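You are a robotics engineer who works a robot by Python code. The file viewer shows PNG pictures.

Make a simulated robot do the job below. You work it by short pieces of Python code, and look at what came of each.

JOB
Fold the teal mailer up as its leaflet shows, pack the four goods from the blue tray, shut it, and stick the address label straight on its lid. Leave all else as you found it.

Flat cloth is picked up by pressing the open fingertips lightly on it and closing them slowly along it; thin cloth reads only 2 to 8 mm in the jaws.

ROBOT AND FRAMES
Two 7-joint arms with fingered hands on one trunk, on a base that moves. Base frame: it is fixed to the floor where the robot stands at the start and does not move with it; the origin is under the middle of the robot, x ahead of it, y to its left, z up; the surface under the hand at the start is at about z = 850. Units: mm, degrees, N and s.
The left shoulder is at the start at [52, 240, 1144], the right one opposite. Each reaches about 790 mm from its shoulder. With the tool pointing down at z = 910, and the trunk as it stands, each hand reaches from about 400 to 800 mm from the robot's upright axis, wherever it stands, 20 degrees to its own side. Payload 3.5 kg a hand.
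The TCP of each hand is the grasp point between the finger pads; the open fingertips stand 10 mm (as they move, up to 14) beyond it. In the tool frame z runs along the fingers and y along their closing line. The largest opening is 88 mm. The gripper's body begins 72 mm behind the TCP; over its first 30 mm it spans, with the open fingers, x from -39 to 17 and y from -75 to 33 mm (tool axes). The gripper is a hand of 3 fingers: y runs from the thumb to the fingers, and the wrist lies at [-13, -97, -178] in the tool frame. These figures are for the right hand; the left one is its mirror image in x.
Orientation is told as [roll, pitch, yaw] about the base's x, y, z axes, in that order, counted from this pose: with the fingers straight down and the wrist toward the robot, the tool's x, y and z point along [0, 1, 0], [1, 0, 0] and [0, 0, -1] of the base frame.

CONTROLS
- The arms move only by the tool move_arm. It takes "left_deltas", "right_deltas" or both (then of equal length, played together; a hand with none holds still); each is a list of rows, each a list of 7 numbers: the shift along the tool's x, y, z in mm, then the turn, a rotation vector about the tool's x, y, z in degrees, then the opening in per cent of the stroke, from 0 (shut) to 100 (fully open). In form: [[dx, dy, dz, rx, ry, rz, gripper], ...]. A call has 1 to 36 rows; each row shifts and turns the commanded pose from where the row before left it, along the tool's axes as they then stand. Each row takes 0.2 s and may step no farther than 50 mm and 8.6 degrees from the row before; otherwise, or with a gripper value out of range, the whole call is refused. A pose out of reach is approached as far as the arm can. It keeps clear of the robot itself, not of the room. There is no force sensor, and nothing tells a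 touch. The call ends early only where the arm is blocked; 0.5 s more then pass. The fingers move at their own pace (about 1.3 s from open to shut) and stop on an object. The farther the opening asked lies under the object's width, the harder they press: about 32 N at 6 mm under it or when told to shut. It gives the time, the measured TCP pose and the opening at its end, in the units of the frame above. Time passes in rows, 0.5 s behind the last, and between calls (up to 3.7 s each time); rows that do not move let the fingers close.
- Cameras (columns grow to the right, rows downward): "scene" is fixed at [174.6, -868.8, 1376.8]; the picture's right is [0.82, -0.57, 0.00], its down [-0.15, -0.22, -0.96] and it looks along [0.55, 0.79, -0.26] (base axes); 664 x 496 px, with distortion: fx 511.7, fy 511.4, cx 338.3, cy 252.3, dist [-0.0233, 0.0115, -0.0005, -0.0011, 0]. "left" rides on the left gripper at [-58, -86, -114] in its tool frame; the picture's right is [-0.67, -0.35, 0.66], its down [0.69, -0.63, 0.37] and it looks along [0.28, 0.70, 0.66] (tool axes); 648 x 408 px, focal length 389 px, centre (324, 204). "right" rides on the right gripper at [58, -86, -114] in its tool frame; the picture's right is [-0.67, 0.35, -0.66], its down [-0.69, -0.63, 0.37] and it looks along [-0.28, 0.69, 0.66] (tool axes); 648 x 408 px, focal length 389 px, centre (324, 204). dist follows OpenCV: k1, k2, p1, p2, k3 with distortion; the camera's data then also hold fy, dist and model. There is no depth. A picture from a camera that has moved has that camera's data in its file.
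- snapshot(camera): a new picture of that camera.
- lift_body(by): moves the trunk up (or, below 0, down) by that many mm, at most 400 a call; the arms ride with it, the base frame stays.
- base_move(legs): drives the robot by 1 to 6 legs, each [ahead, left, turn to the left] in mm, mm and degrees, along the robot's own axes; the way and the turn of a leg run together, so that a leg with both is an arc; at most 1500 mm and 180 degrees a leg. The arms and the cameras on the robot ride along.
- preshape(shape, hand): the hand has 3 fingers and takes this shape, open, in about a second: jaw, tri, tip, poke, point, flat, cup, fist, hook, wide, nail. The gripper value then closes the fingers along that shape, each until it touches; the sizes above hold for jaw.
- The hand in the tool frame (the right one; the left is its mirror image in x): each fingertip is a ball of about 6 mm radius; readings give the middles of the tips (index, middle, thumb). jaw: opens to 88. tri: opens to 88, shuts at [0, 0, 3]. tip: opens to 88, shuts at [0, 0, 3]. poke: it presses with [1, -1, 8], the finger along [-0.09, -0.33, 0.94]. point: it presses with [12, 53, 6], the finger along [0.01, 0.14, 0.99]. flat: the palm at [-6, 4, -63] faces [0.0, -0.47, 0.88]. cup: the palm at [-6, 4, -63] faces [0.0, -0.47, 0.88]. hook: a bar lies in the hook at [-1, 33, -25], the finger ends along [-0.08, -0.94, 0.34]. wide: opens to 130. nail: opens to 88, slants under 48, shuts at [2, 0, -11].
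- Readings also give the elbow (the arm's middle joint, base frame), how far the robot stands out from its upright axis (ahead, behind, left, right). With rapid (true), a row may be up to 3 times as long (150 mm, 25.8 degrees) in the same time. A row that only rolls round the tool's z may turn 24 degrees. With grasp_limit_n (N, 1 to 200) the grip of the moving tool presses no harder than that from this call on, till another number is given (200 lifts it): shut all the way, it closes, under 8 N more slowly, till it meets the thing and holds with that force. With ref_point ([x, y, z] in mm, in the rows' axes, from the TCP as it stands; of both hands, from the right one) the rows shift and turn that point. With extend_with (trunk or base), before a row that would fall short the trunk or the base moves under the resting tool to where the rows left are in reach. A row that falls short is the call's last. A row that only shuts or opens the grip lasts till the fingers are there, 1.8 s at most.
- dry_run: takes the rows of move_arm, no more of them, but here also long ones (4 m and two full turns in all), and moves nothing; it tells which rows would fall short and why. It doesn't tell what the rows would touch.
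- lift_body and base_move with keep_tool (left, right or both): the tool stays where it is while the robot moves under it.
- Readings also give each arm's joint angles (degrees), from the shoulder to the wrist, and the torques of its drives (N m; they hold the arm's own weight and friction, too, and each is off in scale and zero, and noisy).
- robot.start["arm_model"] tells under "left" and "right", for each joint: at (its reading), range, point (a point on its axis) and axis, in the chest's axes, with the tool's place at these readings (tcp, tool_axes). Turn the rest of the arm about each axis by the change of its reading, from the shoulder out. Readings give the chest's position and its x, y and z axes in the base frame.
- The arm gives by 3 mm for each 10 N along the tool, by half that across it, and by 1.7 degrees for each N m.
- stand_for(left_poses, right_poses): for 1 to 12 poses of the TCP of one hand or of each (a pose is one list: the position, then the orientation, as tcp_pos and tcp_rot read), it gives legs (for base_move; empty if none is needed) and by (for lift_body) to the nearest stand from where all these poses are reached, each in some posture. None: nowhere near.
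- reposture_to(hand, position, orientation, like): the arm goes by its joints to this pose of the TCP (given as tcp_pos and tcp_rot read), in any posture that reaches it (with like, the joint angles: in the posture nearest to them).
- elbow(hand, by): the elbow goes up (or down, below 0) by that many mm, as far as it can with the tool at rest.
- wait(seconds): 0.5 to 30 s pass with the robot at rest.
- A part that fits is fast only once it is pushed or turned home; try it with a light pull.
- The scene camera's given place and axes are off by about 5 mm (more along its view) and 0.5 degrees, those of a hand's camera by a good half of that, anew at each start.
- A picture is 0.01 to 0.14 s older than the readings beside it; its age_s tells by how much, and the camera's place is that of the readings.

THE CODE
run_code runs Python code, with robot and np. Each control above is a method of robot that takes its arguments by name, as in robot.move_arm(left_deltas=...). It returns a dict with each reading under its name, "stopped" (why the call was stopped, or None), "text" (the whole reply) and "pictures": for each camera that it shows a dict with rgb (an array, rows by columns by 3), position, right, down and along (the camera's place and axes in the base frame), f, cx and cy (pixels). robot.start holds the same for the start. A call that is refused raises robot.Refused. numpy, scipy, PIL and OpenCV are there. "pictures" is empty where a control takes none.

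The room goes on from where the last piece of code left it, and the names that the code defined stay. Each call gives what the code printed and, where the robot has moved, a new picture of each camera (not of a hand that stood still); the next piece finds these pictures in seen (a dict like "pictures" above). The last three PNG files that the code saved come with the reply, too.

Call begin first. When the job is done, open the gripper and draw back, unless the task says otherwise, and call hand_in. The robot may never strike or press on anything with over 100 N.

Request:
begin()

```text
The code runs in /workdir/runs/start0.
time: 0.0
left_tcp_pos: [412.6, 356.0, 988.3]
left_tcp_rot: [-0.1, 0.1, 0.0]
left_width: 87.8
left_shape: jaw
left_fingertips: [[-4.6, 49.5, 2.3], [8.6, 49.5, 2.7], [-0.6, -50.2, 1.4]]
left_joint angles: [-1.1, 95.6, 11.8, 132.0, 88.7, -73.1, 70.3]
left_joint torques: [5.81, 7.28, 5.3, -0.94, -0.24, 0.1, 0.03]
left_elbow: [82.2, 540.3, 1174.3]
right_tcp_pos: [403.3, -27.8, 1001.8]
right_tcp_rot: [-0.1, 0.0, 0.1]
right_width: 87.6
right_shape: jaw
right_fingertips: [[5.1, 48.9, 1.9], [-8.9, 50.3, 3.3], [0.3, -50.0, 0.8]]
right_joint angles: [111.7, 45.4, -87.9, 130.3, -146.8, 102.0, -99.0]
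right_joint torques: [12.96, 2.46, 5.6, -0.51, -0.19, -0.04, -0.05]
right_elbow: [350.4, -314.1, 1264.6]
trunk travel left (down, up): [-225.0, 230.0]
robot x, y, heading: [-1.7, 1.7, 0.2]
stands out: [477.0, 230.0, 610.0, 379.0]
chest position: [15.5, 1.8, 1148.2]
chest axes: [[0.9898, -0.0002, -0.1422], [0.0, 1.0, -0.0013], [0.1422, 0.0013, 0.9898]]
at 0 s; pictures: scene, right, left
```

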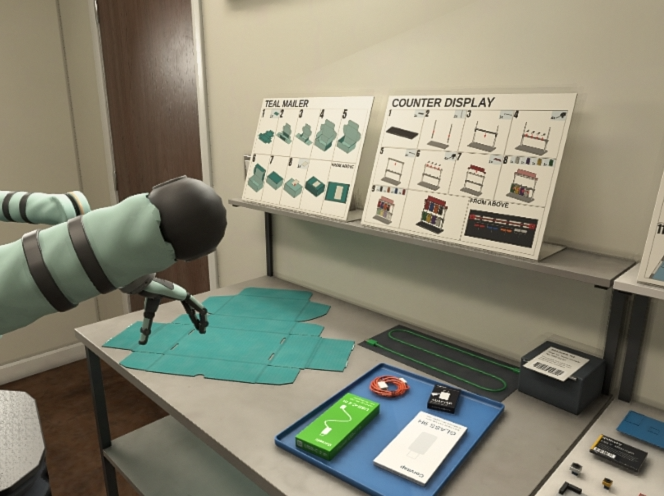

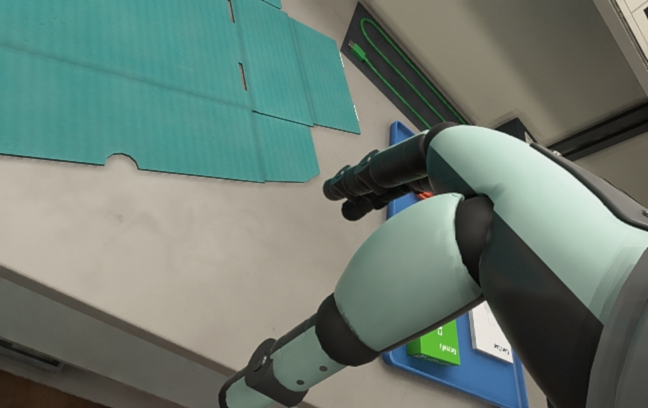

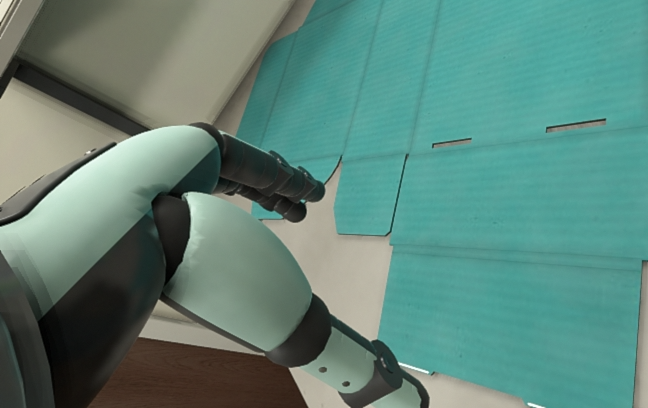

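```python
import json, time
from PIL import Image
import cv2
def show(d, depth=0):
    for k,v in d.items():
        if k=='pictures':
            for c,p in v.items():
                print(c,{kk:(vv if kk!='rgb' else vv.shape) for kk,vv in p.items()})
        else: print(k, v)
show(robot.start)
im=robot.start['pictures']['scene']['rgb']
Image.fromarray(im[85:235,235:385]).resize((1050,1050),Image.LANCZOS).save('a.png')
Image.fromarray(im[270:496,80:664]).resize((1752,678),Image.LANCZOS).save('b.png')
```

```text
stopped None
text time: 0.0
left_tcp_pos: [412.6, 356.0, 988.3]
left_tcp_rot: [-0.1, 0.1, 0.0]
left_width: 87.8
left_shape: jaw
left_fingertips: [[-4.6, 49.5, 2.3], [8.6, 49.5, 2.7], [-0.6, -50.2, 1.4]]
left_joint angles: [-1.1, 95.6, 11.8, 132.0, 88.7, -73.1, 70.3]
left_joint torques: [5.81, 7.28, 5.3, -0.94, -0.24, 0.1, 0.03]
left_elbow: [82.2, 540.3, 1174.3]
right_tcp_pos: [403.3, -27.8, 1001.8]
right_tcp_rot: [-0.1, 0.0, 0.1]
right_width: 87.6
right_shape: jaw
right_fingertips: [[5.1, 48.9, 1.9], [-8.9, 50.3, 3.3], [0.3, -50.0, 0.8]]
right_joint angles: [111.7, 45.4, -87.9, 130.3, -146.8, 102.0, -99.0]
right_joint torques: [12.96, 2.46, 5.6, -0.51, -0.19, -0.04, -0.05]
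right_elbow: [350.4, -314.1, 1264.6]
trunk travel left (down, up): [-225.0, 230.0]
robot x, y, heading: [-1.7, 1.7, 0.2]
stands out: [477.0, 230.0, 610.0, 379.0]
chest position: [15.5, 1.8, 1148.2]
chest axes: [[0.9898, -0.0002, -0.1422], [0.0, 1.0, -0.0013], [0.1422, 0.0013, 0.9898]]
time 0.0
left_tcp_pos [412.6, 356.0, 988.3]
left_tcp_rot [-0.1, 0.1, 0.0]
left_width 87.8
left_shape jaw
left_fingertips [[-4.6, 49.5, 2.3], [8.6, 49.5, 2.7], [-0.6, -50.2, 1.4]]
left_joint angles [-1.1, 95.6, 11.8, 132.0, 88.7, -73.1, 70.3]
left_joint torques [5.81, 7.28, 5.3, -0.94, -0.24, 0.1, 0.03]
left_elbow [82.2, 540.3, 1174.3]
right_tcp_pos [403.3, -27.8, 1001.8]
right_tcp_rot [-0.1, 0.0, 0.1]
right_width 87.6
right_shape jaw
right_fingertips [[5.1, 48.9, 1.9], [-8.9, 50.3, 3.3], [0.3, -50.0, 0.8]]
right_joint angles [111.7, 45.4, -87.9, 130.3, -146.8, 102.0, -99.0]
right_joint torques [12.96, 2.46, 5.6, -0.51, -0.19, -0.04, -0.05]
right_elbow [350.4, -314.1, 1264.6]
trunk travel left (down, up) [-225.0, 230.0]
robot x, y, heading [-1.7, 1.7, 0.2]
stands out [477.0, 230.0, 610.0, 379.0]
chest position [15.5, 1.8, 1148.2]
chest axes [[0.9898, -0.0002, -0.1422], [0.0, 1.0, -0.0013], [0.1422, 0.0013, 0.9898]]
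scene {'position': array([ 174.6, -868.8, 1376.8]), 'right': array([ 0.8217, -0.5699,  0.    ]), 'down': array([-0.1503, -0.2167, -0.9646]), 'along': array([ 0.5497,  0.7927, -0.2637]), 'f': 511.7, 'cx': 338.3, 'cy': 252.3, 'fy': 511.4, 'dist': array([-0.0233,  0.0115, -0.0005, -0.0011,  0.    ]), 'model': 'radial', 'age_s': 0.094, 'rgb': (496, 664, 3)}
right {'position': array([ 319. ,   31. , 1114.9]), 'right': array([ 0.3497, -0.6694,  0.6555]), 'down': array([-0.6291, -0.6862, -0.3652]), 'along': array([ 0.6942, -0.2847, -0.6611]), 'f': 388.6, 'cx': 324.0, 'cy': 204.0, 'age_s': 0.047, 'rgb': (408, 648, 3)}
left {'position': array([ 327. ,  297.4, 1102.4]), 'right': array([-0.3498, -0.6705, -0.6543]), 'down': array([-0.6295,  0.6855, -0.3659]), 'along': array([ 0.6938,  0.2839, -0.6618]), 'f': 388.6, 'cx': 324.0, 'cy': 204.0, 'age_s': 0.049, 'rgb': (408, 648, 3)}
arm_model {'left': {'at': [-1.13, 95.58, 11.76, 132.04, 88.68, -73.08, 70.3], 'range': [[-66.0, 170.0], [-23.0, 147.0], [-147.0, 147.0], [2.0, 144.0], [-164.0, 164.0], [-164.0, 164.0], [-172.0, 172.0]], 'point': [[36.9, 171.6, 1.1], [36.5, 238.9, 1.2], [36.1, 328.8, 10.1], [63.6, 538.2, 36.2], [149.5, 497.3, 48.6], [291.9, 365.8, 62.8], [330.9, 365.8, 24.1]], 'axis': [[0.0009, -0.955, -0.2967], [0.9998, 0.006, -0.0163], [0.0044, -0.9951, -0.0985], [0.1874, 0.0975, -0.9774], [-0.7325, 0.6769, -0.0729], [-0.9292, -0.2911, -0.2276], [-0.7104, -0.001, 0.7038]], 'slides': [False, False, False, False, False, False, False], 'tcp': [413.3, 353.3, -99.3], 'tool_axes': [[0.0005, 1.0, 0.0018], [0.9896, -0.0007, 0.1438], [0.1438, 0.0017, -0.9896]]}, 'right': {'at': [111.71, 45.43, -87.93, 130.3, -146.8, 101.98, -99.01], 'range': [[-66.0, 170.0], [-23.0, 147.0], [-147.0, 147.0], [2.0, 144.0], [-164.0, 164.0], [-164.0, 164.0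], [-172.0, 172.0]], 'point': [[37.0, -174.5, 0.7], [55.4, -233.8, 26.7], [129.3, -266.0, 67.6], [313.9, -315.0, 161.3], [321.2, -221.9, 139.3], [281.6, -43.3, 73.7], [320.6, -43.2, 34.9]], 'axis': [[-0.0006, -0.9557, 0.2943], [0.3721, -0.2734, -0.887], [0.8174, -0.3562, 0.4527], [-0.3878, 0.241, 0.8897], [-0.2039, 0.9189, -0.3377], [-0.2473, 0.1369, -0.9592], [0.71, 0.0016, -0.7042]], 'slides': [False, False, False, False, False, False, False], 'tcp': [402.9, -30.3, -88.4], 'tool_axes': [[-0.0007, 1.0, 0.0015], [0.9897, 0.0005, 0.1432], [0.1432, 0.0016, -0.9897]]}}
at 0 s; pictures: a.png, b.png
```

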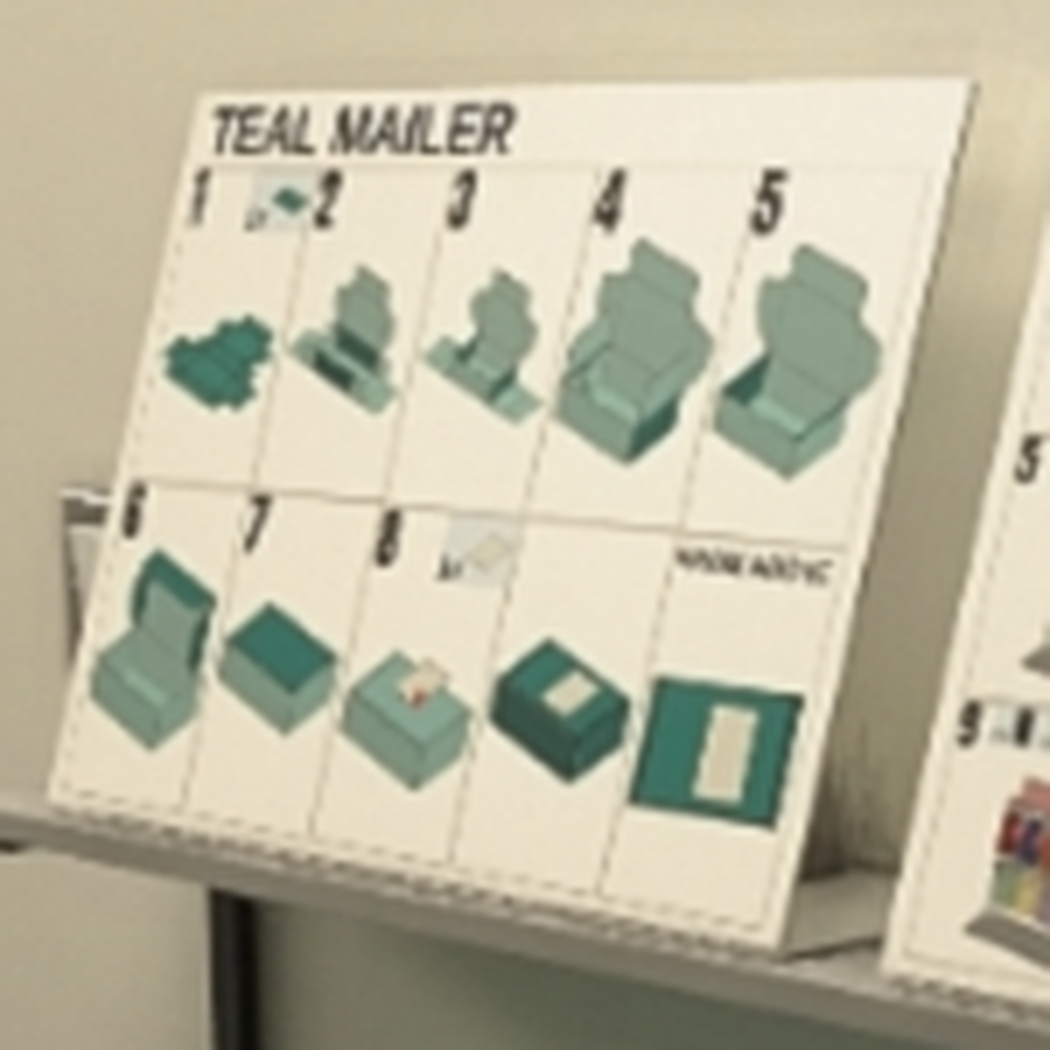

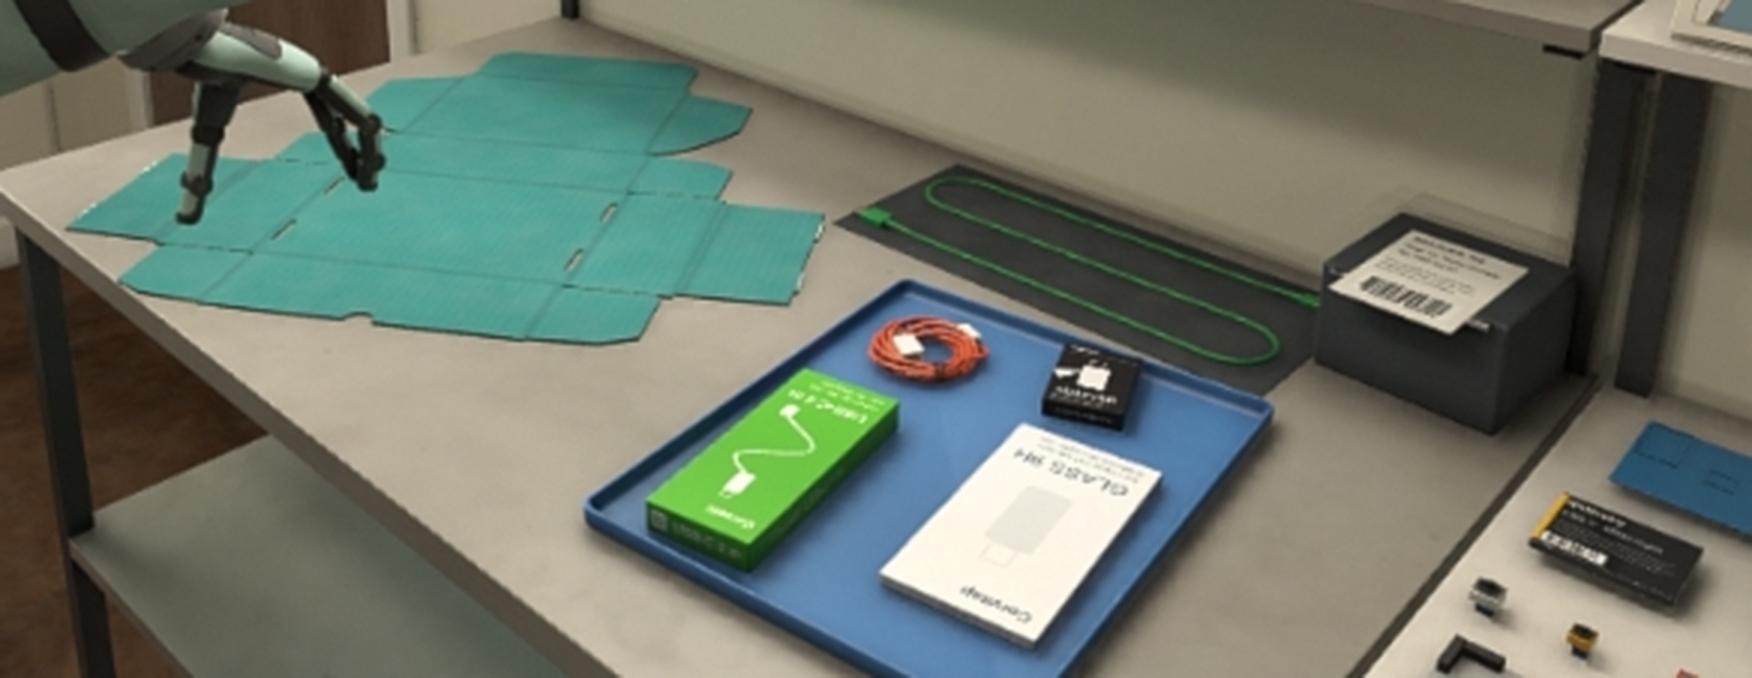

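```python
lib = r'''
import numpy as np, cv2, time
from PIL import Image, ImageDraw
from scipy.spatial.transform import Rotation as Rot, Slerp
R0=np.array([[0,1,0],[1,0,0],[0,0,-1]],float).T
def rpy2R(r): return Rot.from_euler('xyz',r,degrees=True).as_matrix()@R0
def R2rpy(R): return Rot.from_matrix(R@R0.T).as_euler('xyz',degrees=True)
def A(*a): return np.array(a,float)
def unit(v): v=np.array(v,float); return v/np.linalg.norm(v)
def camR(c):
    M=np.array([c['right'],c['down'],c['along']],float)
    U,_,V=np.linalg.svd(M); return U@V
def proj(c,P):
    P=np.asarray(P,float); q=(P-np.array(c['position']))@camR(c).T
    x=q[...,0]/q[...,2]; y=q[...,1]/q[...,2]
    if 'dist' in c:
        k1,k2,p1,p2,k3=c['dist']; r2=x*x+y*y; s=1+k1*r2+k2*r2*r2+k3*r2**3
        x,y=x*s+2*p1*x*y+p2*(r2+2*x*x), y*s+p1*(r2+2*y*y)+2*p2*x*y
    u=c['f']*x+c['cx']; v=c.get('fy',c['f'])*y+c['cy']
    u=np.where(q[...,2]>1,u,-1e4); v=np.where(q[...,2]>1,v,-1e4)
    return np.stack([u,v],-1)
def ray(c,uv):
    x=(uv[0]-c['cx'])/c['f']; y=(uv[1]-c['cy'])/c.get('fy',c['f'])
    if 'dist' in c:
        x,y=cv2.undistortPoints(np.array([[[x,y]]],float),np.eye(3),np.array(c['dist'],float))[0,0]
    return unit(camR(c).T@A(x,y,1))
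def hit(c,uv,z=850):
    d=ray(c,uv); p=np.array(c['position'],float); return p+d*(z-p[2])/d[2]
def hitpl(c,uv,p0,n):
    d=ray(c,uv); p=np.array(c['position'],float); n=np.array(n,float); return p+d*((np.array(p0)-p)@n)/(d@n)
def tri(*obs):
    M=np.zeros((3,3)); b=np.zeros(3)
    for c,uv in obs:
        d=ray(c,uv); Q=np.eye(3)-np.outer(d,d); M+=Q; b+=Q@np.array(c['position'])
    P=np.linalg.solve(M,b)
    return P,[np.round(proj(c,P)-np.array(uv),1) for c,uv in obs]
def ortho(c,x0,x1,y0,y1,z=850,s=2,grid=50,name=None):
    # picture up = +x, picture left = +y
    xs=x1-(np.arange(int((x1-x0)*s))+.5)/s; ys=y1-(np.arange(int((y1-y0)*s))+.5)/s
    X,Y=np.meshgrid(xs,ys,indexing='ij'); P=np.stack([X,Y,np.full_like(X,z)],-1)
    uv=proj(c,P).astype(np.float32)
    im=cv2.remap(c['rgb'],uv[...,0]-.5,uv[...,1]-.5,cv2.INTER_CUBIC)
    if grid:
        ov=im.copy()
        for x in range(int(np.ceil(x0/grid)*grid),int(x1),grid):
            r=int((x1-x)*s); cv2.line(ov,(0,r),(im.shape[1],r),(255,255,0),1)
        for y in range(int(np.ceil(y0/grid)*grid),int(y1),grid):
            r=int((y1-y)*s); cv2.line(ov,(r,0),(r,im.shape[0]),(255,255,0),1)
        im=cv2.addWeighted(im,.7,ov,.3,0)
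        for x in range(int(np.ceil(x0/grid)*grid),int(x1),grid):
            cv2.putText(im,str(x),(2,int((x1-x)*s)-2),0,.45,(255,0,0),1,cv2.LINE_AA)
        for y in range(int(np.ceil(y0/grid)*grid),int(y1),grid):
            cv2.putText(im,str(y),(int((y1-y)*s)+2,12),0,.45,(255,0,0),1,cv2.LINE_AA)
    if name: Image.fromarray(im).save(name)
    return im
def crop(c,u0,v0,u1,v1,s=4,name='a.png',grid=20,marks=None,lines=None):
    im=c['rgb'][v0:v1,u0:u1]; im=cv2.resize(im,None,fx=s,fy=s,interpolation=cv2.INTER_CUBIC)
    if grid:
        for u in range((u0//grid+1)*grid,u1,grid):
            cv2.line(im,(int((u-u0)*s),0),(int((u-u0)*s),8),(255,0,0),1); cv2.putText(im,str(u),(int((u-u0)*s)-12,20),0,.4,(255,0,0),1,cv2.LINE_AA)
        for v in range((v0//grid+1)*grid,v1,grid):
            cv2.line(im,(0,int((v-v0)*s)),(8,int((v-v0)*s)),(255,0,0),1); cv2.putText(im,str(v),(10,int((v-v0)*s)+4),0,.4,(255,0,0),1,cv2.LINE_AA)
    if marks is not None:
        for P in marks:
            u,v=proj(c,P); cv2.circle(im,(int((u-u0)*s),int((v-v0)*s)),3,(255,0,255),1,cv2.LINE_AA)
    if lines is not None:
        for L in lines:
            uv=proj(c,np.array(L,float))
            if (uv<-5000).any(): continue
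            pts=((uv-[u0,v0])*s).astype(np.int32); cv2.polylines(im,[pts],False,(255,0,255),1,cv2.LINE_AA)
    if name: Image.fromarray(im).save(name)
    return im
'''
open('lib.py','w').write(lib); exec(lib)
np.set_printoptions(precision=1,suppress=True,linewidth=160)
S0=robot.start['pictures']
ortho(S0['scene'],250,1000,-600,800,s=1.2,name='a.png')
ortho(S0['left'],250,1000,-100,800,s=1.2,name='b.png')
ortho(S0['right'],250,1000,-500,400,s=1.2,name='c.png')
```

```text
at 0 s; pictures: a.png, b.png, c.png
```

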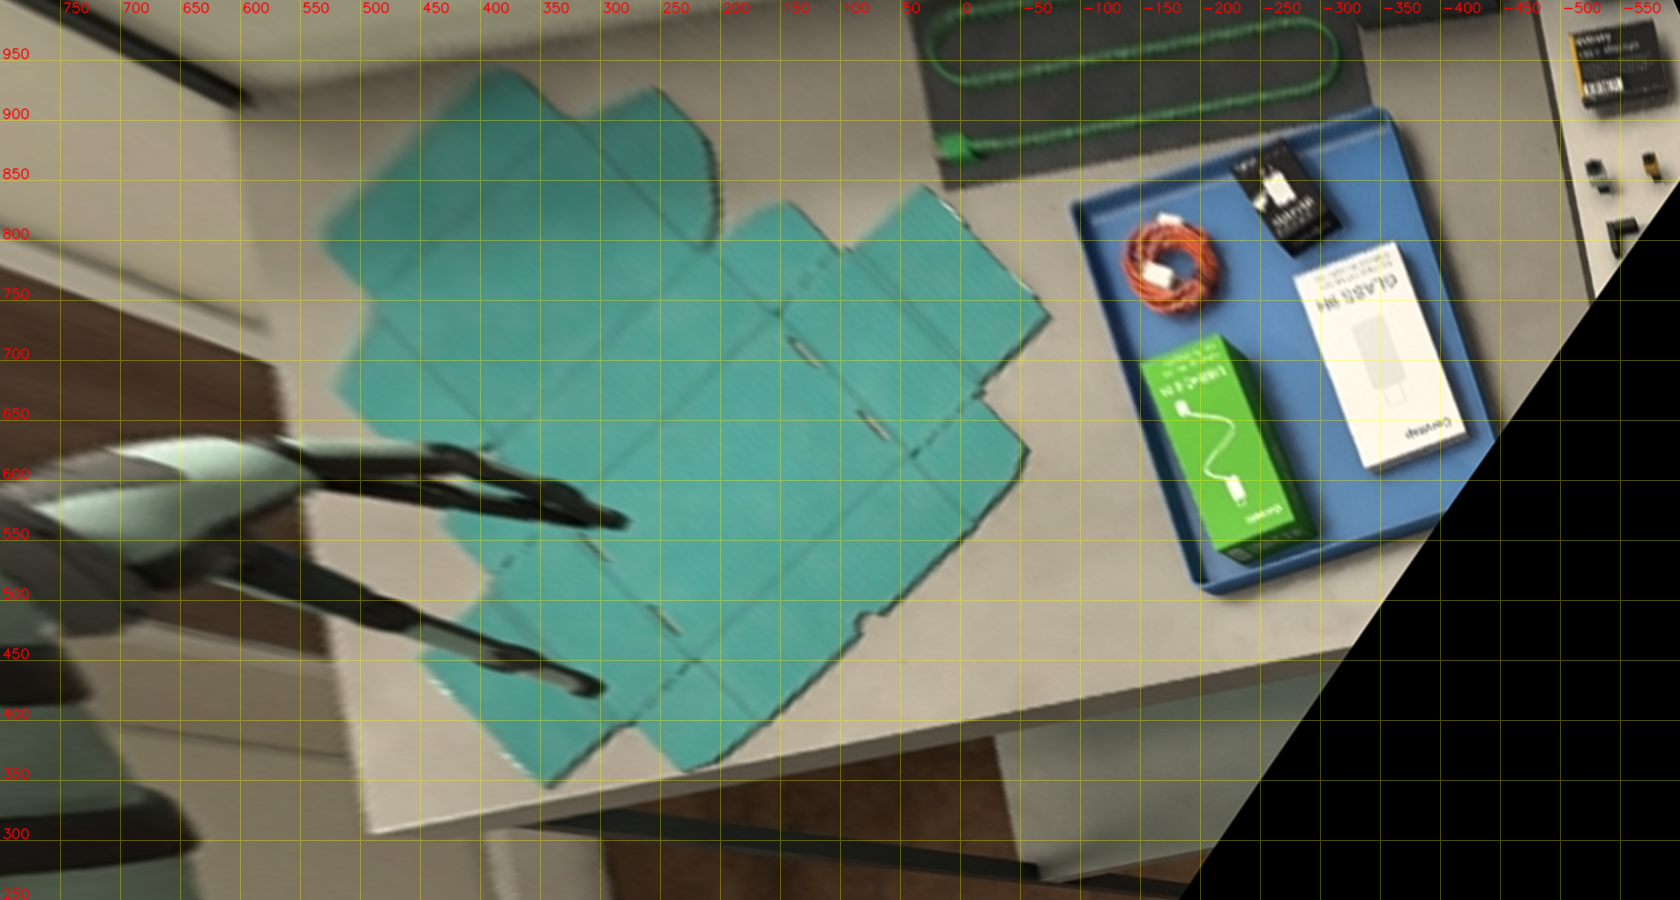

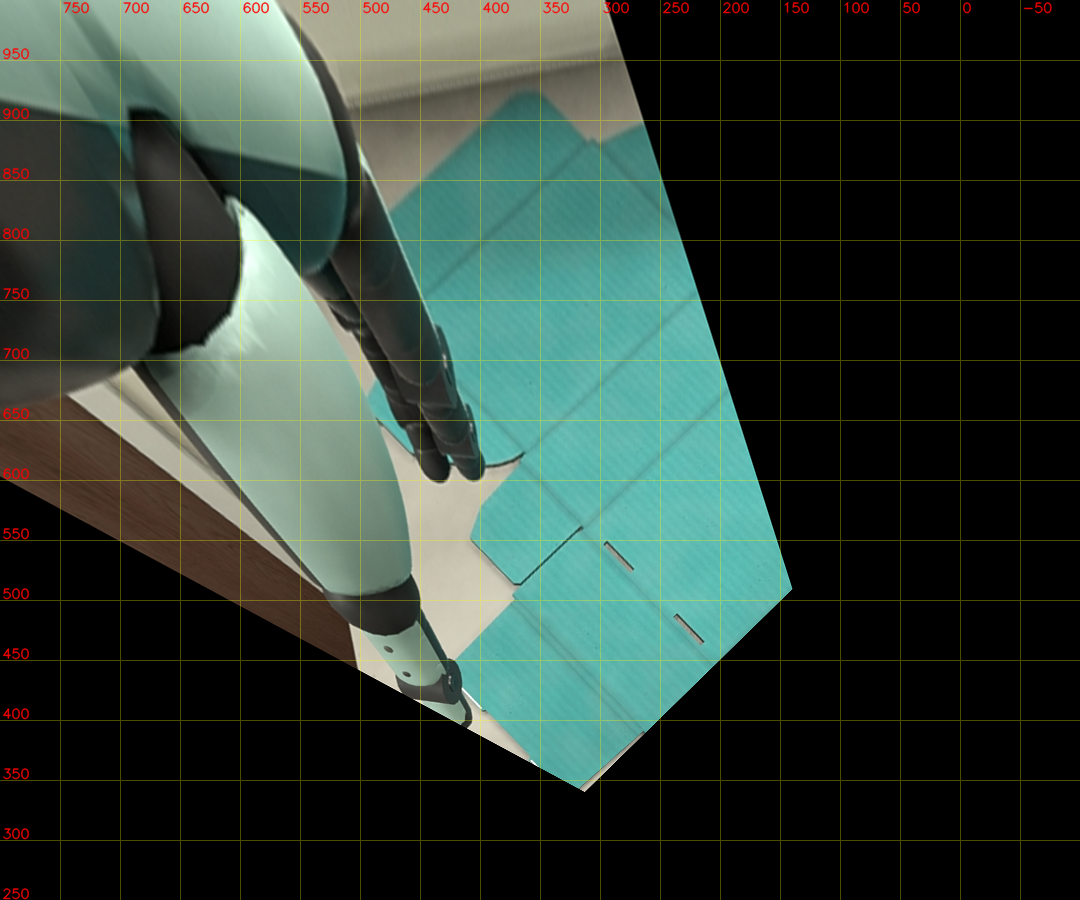

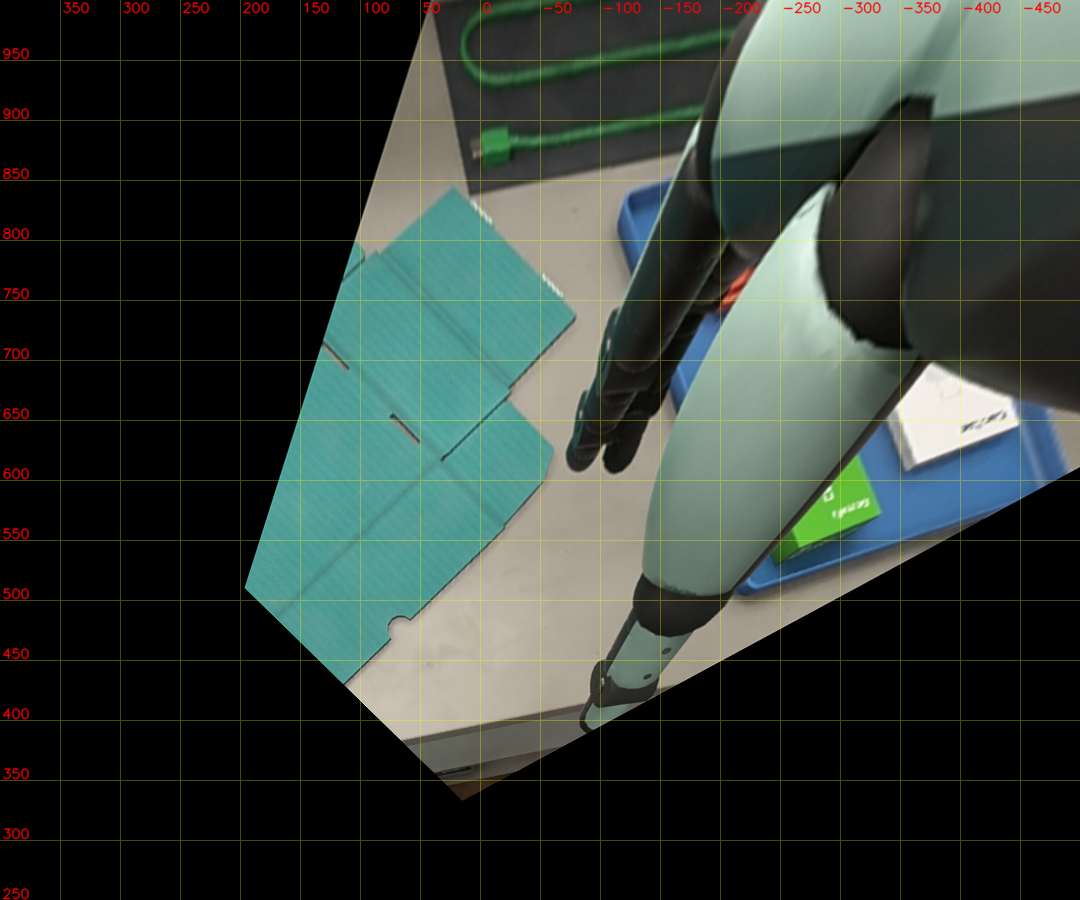

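```python
lib2 = r'''
ST=dict(robot.start) if 'ST' not in globals() else ST
if 'CMD' not in globals(): CMD={}
if 'LOG' not in globals(): LOG=[]
def meas(h): return A(*ST[h+'_tcp_pos']), rpy2R(ST[h+'_tcp_rot'])
def sync(h=None,g=None):
    for k in ([h] if h else ['left','right']):
        p,R=meas(k); CMD[k]=[p,R,(CMD[k][2] if k in CMD else 100) if g is None else g]
def upd(r):
    global ST
    ST={**ST,**{k:v for k,v in r.items() if k!='pictures'}}
    if r.get('stopped'): print('STOPPED:',r['stopped'])
    return r
def rep(h=None):
    for k in ([h] if h else ['left','right']):
        p,R=meas(k); e=p-CMD[k][0]; a=Rot.from_matrix(R@CMD[k][1].T).as_rotvec(degrees=True)
        print(k,'t',ST['time'],p,A(*ST[k+'_tcp_rot']),'err',e,a,'w',ST[k+'_width'],'q',np.round(ST[k+'_joint angles']).astype(int),'el',np.round(ST[k+'_elbow']).astype(int))
def toR(R): 
    R=np.array(R,float); return rpy2R(R) if R.shape==(3,) else R
def interp(a,b,n):
    s=Slerp([0,1],Rot.from_matrix([a[1],b[1]])); out=[]
    for i in range(1,n+1):
        t=i/n; out.append([a[0]+(b[0]-a[0])*t,s(t).as_matrix(),a[2]+(b[2]-a[2])*t])
    return out
def nsteps(a,b,v,w):
    d=np.linalg.norm(b[0]-a[0]); an=np.degrees(Rot.from_matrix(a[1].T@b[1]).magnitude())
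    return max(1,int(np.ceil(max(d/v,an/w)-1e-9)))
def fill(a,wp):
    wp=list(wp)+[None]*(3-len(wp))
    return [a[0].copy() if wp[0] is None else np.array(wp[0],float), a[1].copy() if wp[1] is None else toR(wp[1]), a[2] if wp[2] is None else wp[2]]
def plan(L=None,Rr=None,v=35,w=7):
    cur={h:CMD[h] for h in CMD}; W={'left':L,'right':Rr}; hs=[h for h in W if W[h] is not None]
    N=max(len(W[h]) for h in hs); out={h:[] for h in hs}
    for i in range(N):
        nx={h:fill(cur[h],W[h][i] if i<len(W[h]) and W[h][i] is not None else []) for h in hs}
        n=max(nsteps(cur[h],nx[h],v,w) for h in hs)
        for h in hs: out[h]+=interp(cur[h],nx[h],n); cur[h]=nx[h]
    return out
def deltas(a,seq):
    rows=[]
    for b in seq:
        d=a[1].T@(b[0]-a[0]); r=Rot.from_matrix(a[1].T@b[1]).as_rotvec(degrees=True)
        rows.append([float(x) for x in [*d,*r,np.clip(b[2],0,100)]]); a=b
    return rows
def play(P,**kw):
    n=len(next(iter(P.values()))); r=None
    for i in range(0,n,36):
        args={h+'_deltas':deltas(CMD[h],P[h][i:i+36]) for h in P}
        r=upd(robot.move_arm(**args,**kw)); LOG.append(r['text'])
        for h in P: CMD[h]=P[h][i:i+36][-1]
        extra=[l for l in r['text'].split('\n') if not any(l.startswith(k) for k in ('time','left_','right_','trunk travel','robot x','stands out','chest '))]
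        if extra: print('MSG',extra)
        if r.get('stopped'):
            for h in P: sync(h)
            return False
    return True
def go(L=None,R=None,v=35,w=7,quiet=False,**kw):
    ok=play(plan(L,R,v,w),**kw)
    if not quiet:
        if L is not None: rep('left')
        if R is not None: rep('right')
    return ok
def go1(h,wps,**kw): return go(L=wps,**kw) if h=='left' else go(R=wps,**kw)
def dry(L=None,R=None):
    cur=dict(CMD); args={}
    for h,W in (('left',L),('right',R)):
        if W is None: continue
        seq=[];a=cur[h]
        for wp in W: a=fill(a,wp or []); seq.append(a)
        args[h+'_deltas']=deltas(CMD[h],seq)
    r=robot.dry_run(**args); return r['text'] if isinstance(r,dict) else r
def snap(c):
    r=robot.snapshot(camera=c); return r['pictures'][c]
CAMT={}
for h in ('left','right'):
    c=robot.start['pictures'][h]; p=A(*robot.start[h+'_tcp_pos']); R=rpy2R(robot.start[h+'_tcp_rot'])
    CAMT[h]=(R.T@(c['position']-p), R.T@camR(c).T)
def campose(h,cpos,target,spin=0):
    # tool pose that puts hand camera at cpos looking at target; least rotation from a yawed upright tool
    t,Rc=CAMT[h]; d=unit(np.array(target,float)-cpos); a=R0@Rc[:,2]
    yaw=np.arctan2(d[1],d[0])-np.arctan2(a[1],a[0]); R1=Rot.from_rotvec([0,0,yaw]).as_matrix()@R0
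    a=R1@Rc[:,2]; ax=np.cross(a,d); R=Rot.from_rotvec(ax/np.linalg.norm(ax)*np.arccos(np.clip(a@d,-1,1))).as_matrix()@R1
    R=Rot.from_rotvec(d*np.radians(spin)).as_matrix()@R
    return np.array(cpos,float)-R@t,R
'''
open('lib2.py','w').write(lib2); exec(lib2); sync(); rep(); print(CAMT)
sc=S0['scene']
# wall line from ortho: x=912 at y=510; x=955 at y=290
n=unit([1,0.19,0])
for uv in [(263,98),(374,96),(346,220),(242,199)]:
    print([hitpl(sc,uv,[912-d,510,0],n) for d in (20,100,150)])
```

```text
left t 0.0 [412.6 356.  988.3] [-0.1  0.1  0. ] err [0. 0. 0.] [0. 0. 0.] w 87.8 q [ -1  96  12 132  89 -73  70] el [  82  540 1174]
right t 0.0 [ 403.3  -27.8 1001.8] [-0.1  0.   0.1] err [0. 0. 0.] [0. 0. 0.] w 87.6 q [ 112   45  -88  130 -147  102  -99] el [ 350 -314 1265]
{'left': (array([ -58.8,  -85.8, -113.8]), array([[-0.7,  0.7,  0.3],
       [-0.3, -0.6,  0.7],
       [ 0.7,  0.4,  0.7]])), 'right': (array([  58.7,  -84.2, -113.2]), array([[-0.7, -0.7, -0.3],
       [ 0.3, -0.6,  0.7],
       [-0.7,  0.4,  0.7]]))}
[array([ 885.5,  544. , 1418.5]), array([ 827.5,  428.6, 1415.1]), array([ 791.2,  356.4, 1413. ])]
[array([ 965.5,  122.9, 1415.1]), array([ 900.9,   41.9, 1412. ]), array([ 860.6,   -8.7, 1410. ])]
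[array([ 948.7,  211.6, 1102.2]), array([ 885.5,  123.4, 1124.6]), array([ 845.9,   68.2, 1138.6])]
[array([ 861. ,  673.1, 1104.1]), array([ 804.9,  547.1, 1126.4]), array([ 769.9,  468.4, 1140.3])]
at 0 s; pictures: none, as the robot has not moved
```

```python
np.set_printoptions(precision=2,suppress=True,linewidth=160)
p,R=campose('left',A(470,270,1290),A(860,310,1270)); print(p,R2rpy(R))
print(dry(L=[[A(430,356,1100)],[p,R]]))
```

```text
[ 617.39  307.07 1263.92] [ 16.73 -35.07 -21.77]
every row is in reach
left fingertips at the last pose, as now bent (base frame): [[653.0, 286.0, 1291.0], [657.0, 299.0, 1294.0], [578.0, 321.0, 1236.0]]
at 0 s; pictures: scene
```

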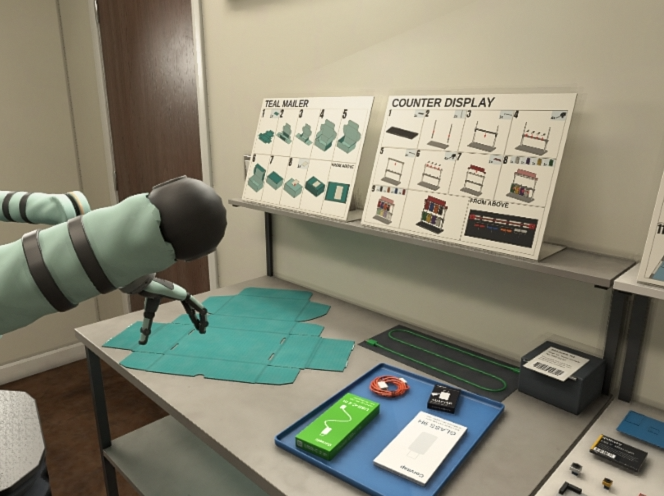

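```python
def campose(h,cpos,target,spin=0,px=None):
    t,Rc=CAMT[h]; cpos=np.array(cpos,float); d=unit(np.array(target,float)-cpos)
    if px is None: px=(480,200) if h=='left' else (168,200)
    at=Rc@unit([(px[0]-324)/388.6,(px[1]-204)/388.6,1]); a=R0@at
    yaw=np.arctan2(d[1],d[0])-np.arctan2(a[1],a[0]); R1=Rot.from_rotvec([0,0,yaw]).as_matrix()@R0
    a=R1@at; ax=np.cross(a,d); R=Rot.from_rotvec(ax/np.linalg.norm(ax)*np.arccos(np.clip(a@d,-1,1))).as_matrix()@R1
    R=Rot.from_rotvec(d*np.radians(spin)).as_matrix()@R
    return cpos-R@t,R
for sp in (0,-20,20):
    p,R=campose('left',A(480,250,1290),A(860,310,1270),sp); print(p,R2rpy(R))
p,R=campose('left',A(480,250,1290),A(860,310,1270),0)
t=dry(L=[[A(430,356,1100)],[p,R]]); print(t)
if t.startswith('every'): go(L=[[A(430,356,1100)],[p,R]])
```

```text
[ 612.25  328.97 1297.31] [  1.38 -55.61   7.3 ]
[ 610.96  330.35 1276.83] [-31.65 -51.21  35.14]
[ 614.54  320.73 1316.02] [ 33.6  -50.19 -19.72]
every row is in reach
left fingertips at the last pose, as now bent (base frame): [[640.0, 326.0, 1338.0], [639.0, 340.0, 1339.0], [583.0, 324.0, 1257.0]]
MSG ["left joints allow a turn about the tool's z of: [110.0, -60.0]"]
left t 3.7 [ 611.4  331.5 1297.7] [  1.  -55.5   7.5] err [-0.85  2.53  0.39] [-0.23  0.08 -0.11] w 87.8 q [-19 136  37 104  39 -47 118] el [ 148  443 1347]
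at 4 s; pictures: scene, left
```

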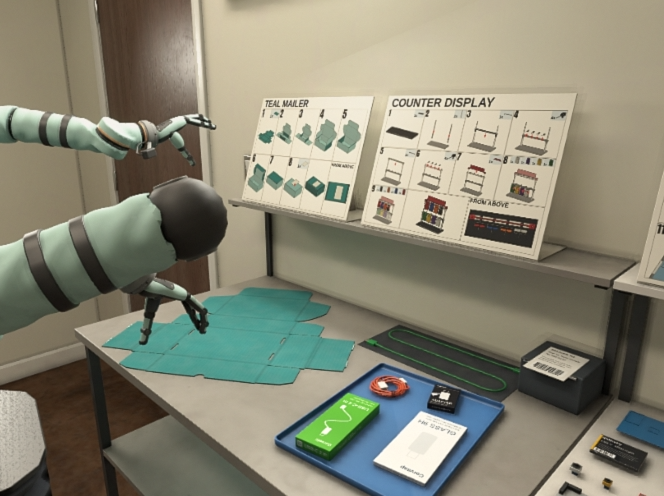

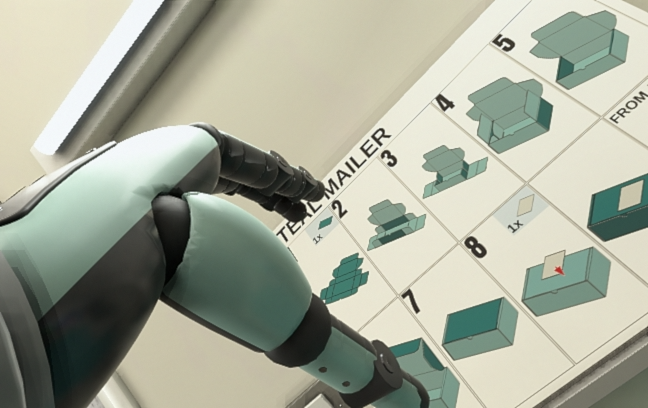

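```python
cl=seen['left']; sc=seen['scene']
prs=[((344.5,114.5),(503,43)),((324,113.5),(443,104)),((302.5,113),(389,158)),((290.5,164.5),(475,247)),((271.5,162),(410,300)),((294,185),(559,270))]
PP=[]
for a,b in prs:
    P,e=tri((sc,a),(cl,b)); print(P,e); PP.append(P)
PP=np.array(PP); c0=PP.mean(0); n=np.linalg.svd(PP-c0)[2][2]; n*=-np.sign(n[0]); print(c0,n)
def planeview(c,c0,n,w,h,s,name=None,up=(0,0,1)):
    r=unit(np.cross(up,n)); u=np.cross(n,r)
    a=(np.arange(int(w*s))+.5)/s-w/2; b=h/2-(np.arange(int(h*s))+.5)/s
    P=c0+a[None,:,None]*r+b[:,None,None]*u; uv=proj(c,P).astype(np.float32)
    im=cv2.remap(c['rgb'],uv[...,0]-.5,uv[...,1]-.5,cv2.INTER_CUBIC)
    if name: Image.fromarray(im).save(name)
    return im
LC,LN=c0,n
planeview(cl,c0-A(0,0,40),n,480,360,3,'a.png');
```

```text
[ 931.04  194.38 1370.77] [array([0.1, 0.7]), array([-1.4, -0.9])]
[ 923.64  274.96 1372.38] [array([0.2, 0.9]), array([-1.8, -1.3])]
[ 907.08  354.69 1373.04] [array([0.3, 1.1]), array([-2.1, -1.5])]
[ 860.43  345.49 1242.29] [array([ 0. , -0.1]), array([0.2, 0.2])]
[ 845.58  426.41 1244.11] [array([ 0. , -0.3]), array([0.6, 0.6])]
[ 845.89  305.13 1189.78] [array([-0.2,  1. ]), array([-2.5, -2.6])]
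[ 885.61  316.84 1298.73] [-0.92 -0.15  0.35]
at 4 s; pictures: a.png
```

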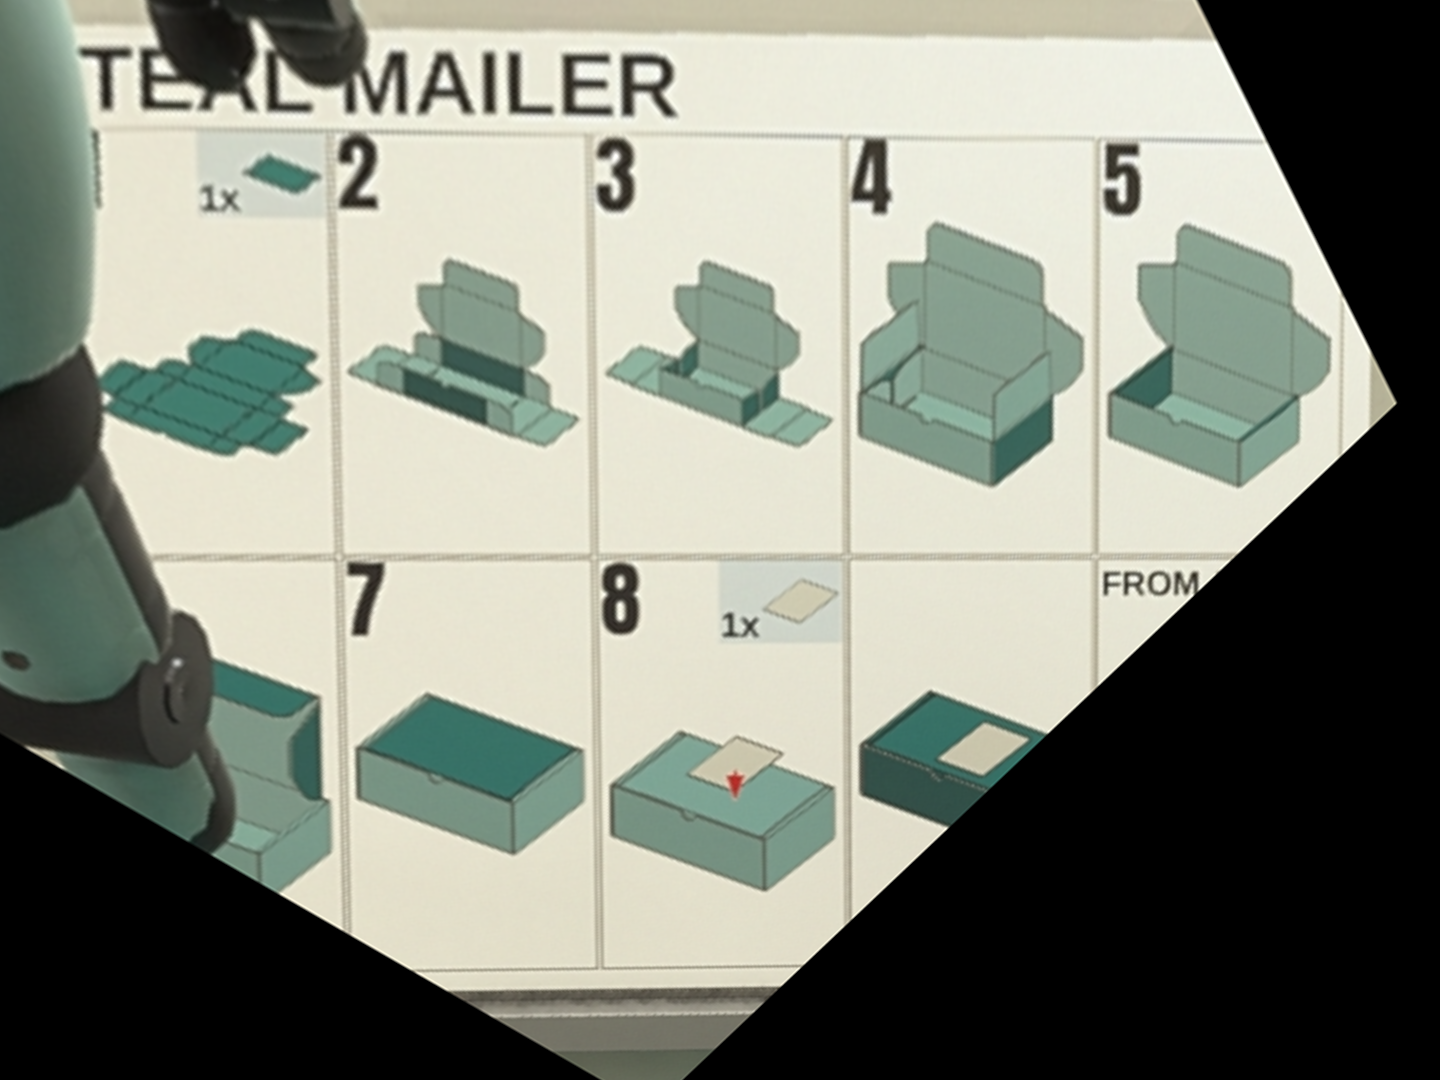

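```python
p,R=campose('left',A(520,200,1270),A(875,170,1200),0); print(p,R2rpy(R))
t=dry(L=[[p,R]]); print(t)
if t.startswith('every'): go(L=[[p,R]])
c=snap('left'); planeview(c,LC+A(-8,-130,-90),LN,260,200,3,'a.png');
p,R=campose('left',A(490,400,1270),A(835,460,1200),0); print(p,R2rpy(R))
t=dry(L=[[p,R]]); print(t)
if t.startswith('every'): go(L=[[p,R]])
c=snap('left'); planeview(c,LC+A(-50,130,-90),LN,260,200,3,'b.png');
```

```text
[ 666.87  245.16 1256.99] [  1.03 -47.47  -6.23]
every row is in reach
left fingertips at the last pose, as now bent (base frame): [[699.0, 235.0, 1293.0], [701.0, 249.0, 1294.0], [632.0, 248.0, 1221.0]]
MSG ["left joints allow a turn about the tool's z of: [20.0, -20.0]"]
left t 5.1 [ 665.1  246.  1257.2] [  1.3 -47.5  -6.4] err [-1.77  0.84  0.21] [ 0.18 -0.05  0.03] w 87.8 q [-39 146  54  90  41 -30 106] el [ 210  405 1333]
[ 620.57  480.94 1256.53] [  1.03 -47.28   8.47]
every row is in reach
left fingertips at the last pose, as now bent (base frame): [[654.0, 480.0, 1293.0], [653.0, 494.0, 1293.0], [586.0, 475.0, 1221.0]]
MSG ["left joints allow a turn about the tool's z of: [10.0, -100.0]"]
left t 7.4 [ 617.7  481.  1258.7] [  1.  -47.6   8.1] err [-2.87  0.06  2.17] [ 0.03 -0.32 -0.39] w 87.8 q [-27 124  38  87  52 -23  80] el [ 133  486 1295]
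at 7 s; pictures: scene, left, a.png, b.png
```

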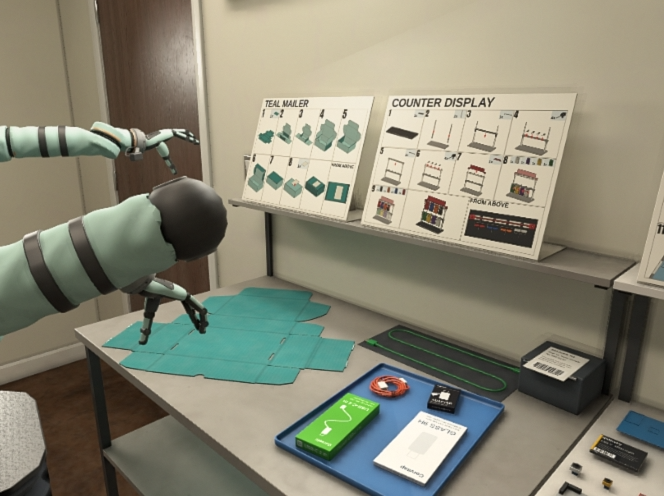

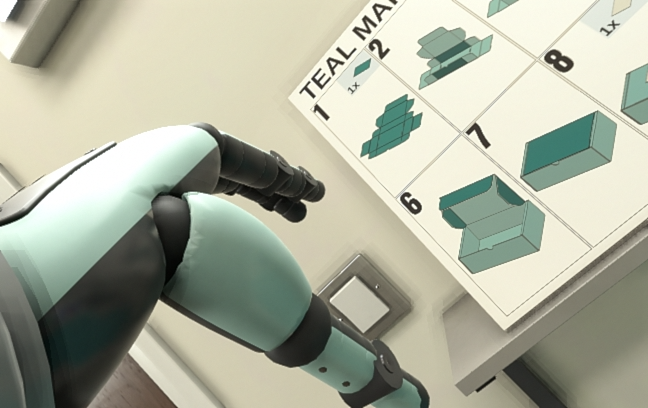

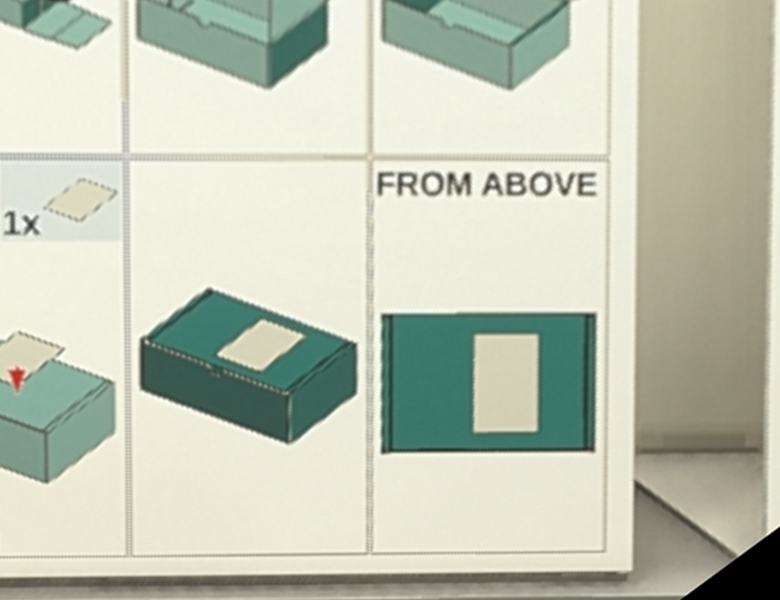

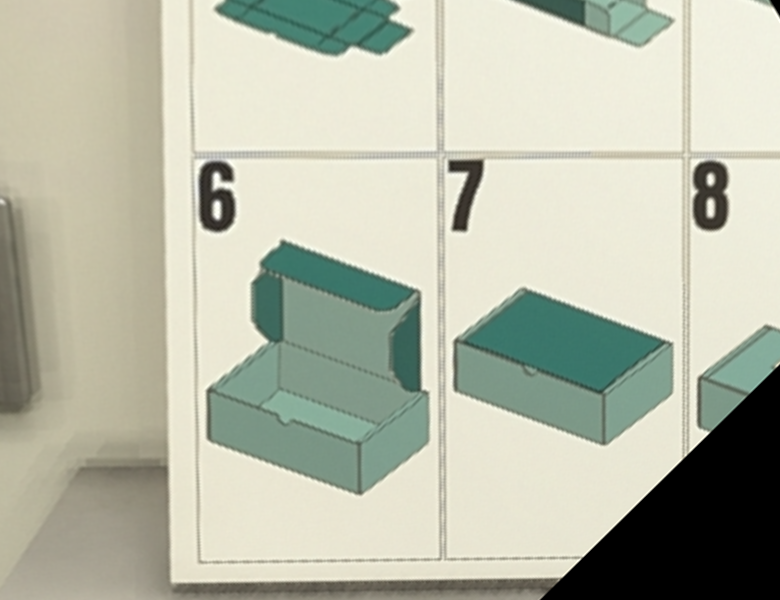

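```python
V={}
def look(h,cpos,tgt,spin=0,px=None,key=None,via=None):
    p,R=campose(h,A(*cpos),A(*tgt),spin,px); wp=(via or [])+[[p,R]]
    t=dry(L=wp) if h=='left' else dry(R=wp)
    if not t.startswith('every'): print(p,R2rpy(R),t); return None
    go1(h,wp); robot.wait(seconds=0.5); c=snap(h)
    if key: V[key]=c
    return c
c=look('left',(400,330,1230),(570,300,850),key='L1',px=(500,170))
c=look('left',(480,330,1220),(720,340,850),key='L2',px=(500,170))
c=look('right',(400,-30,1230),(600,60,850),key='R1',px=(148,170),via=[[A(430,-60,1100)]])
for k,n in zip(['L1','L2','R1'],'abc'):
    if k in V: Image.fromarray(V[k]['rgb']).save(n+'.png')
```

```text
MSG ["left joints allow a turn about the tool's z of: [40.0, -90.0]"]
left t 9.7 [ 466.7  388.3 1106.9] [ 1.2  8.4 -2.7] err [-4.36  0.25  0.84] [ 0.09  0.06 -0.3 ] w 87.8 q [-15 124  30 103 129 -70  42] el [ 123  486 1305]
MSG ["left joints allow a turn about the tool's z of: [50.0, -60.0]"]
left t 11.1 [ 551.9  401.2 1108.1] [0.1 0.2 9.7] err [-2.81 -1.49  1.74] [ 0.06  0.37 -0.2 ] w 87.8 q [-28 138  30  89 125 -52  47] el [ 172  438 1335]
MSG ["right joints allow a turn about the tool's z of: [160.0, -20.0]"]
right t 14.2 [ 493.   -66.2 1112.1] [-0.1  2.8 16.6] err [ 0.64 -1.66 -1.15] [ 0.25  0.11 -0.01] w 87.7 q [ 114   59  -79  111 -121   86 -141] el [ 312 -374 1291]
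at 15 s; pictures: scene, right, left, a.png, b.png, c.png
```

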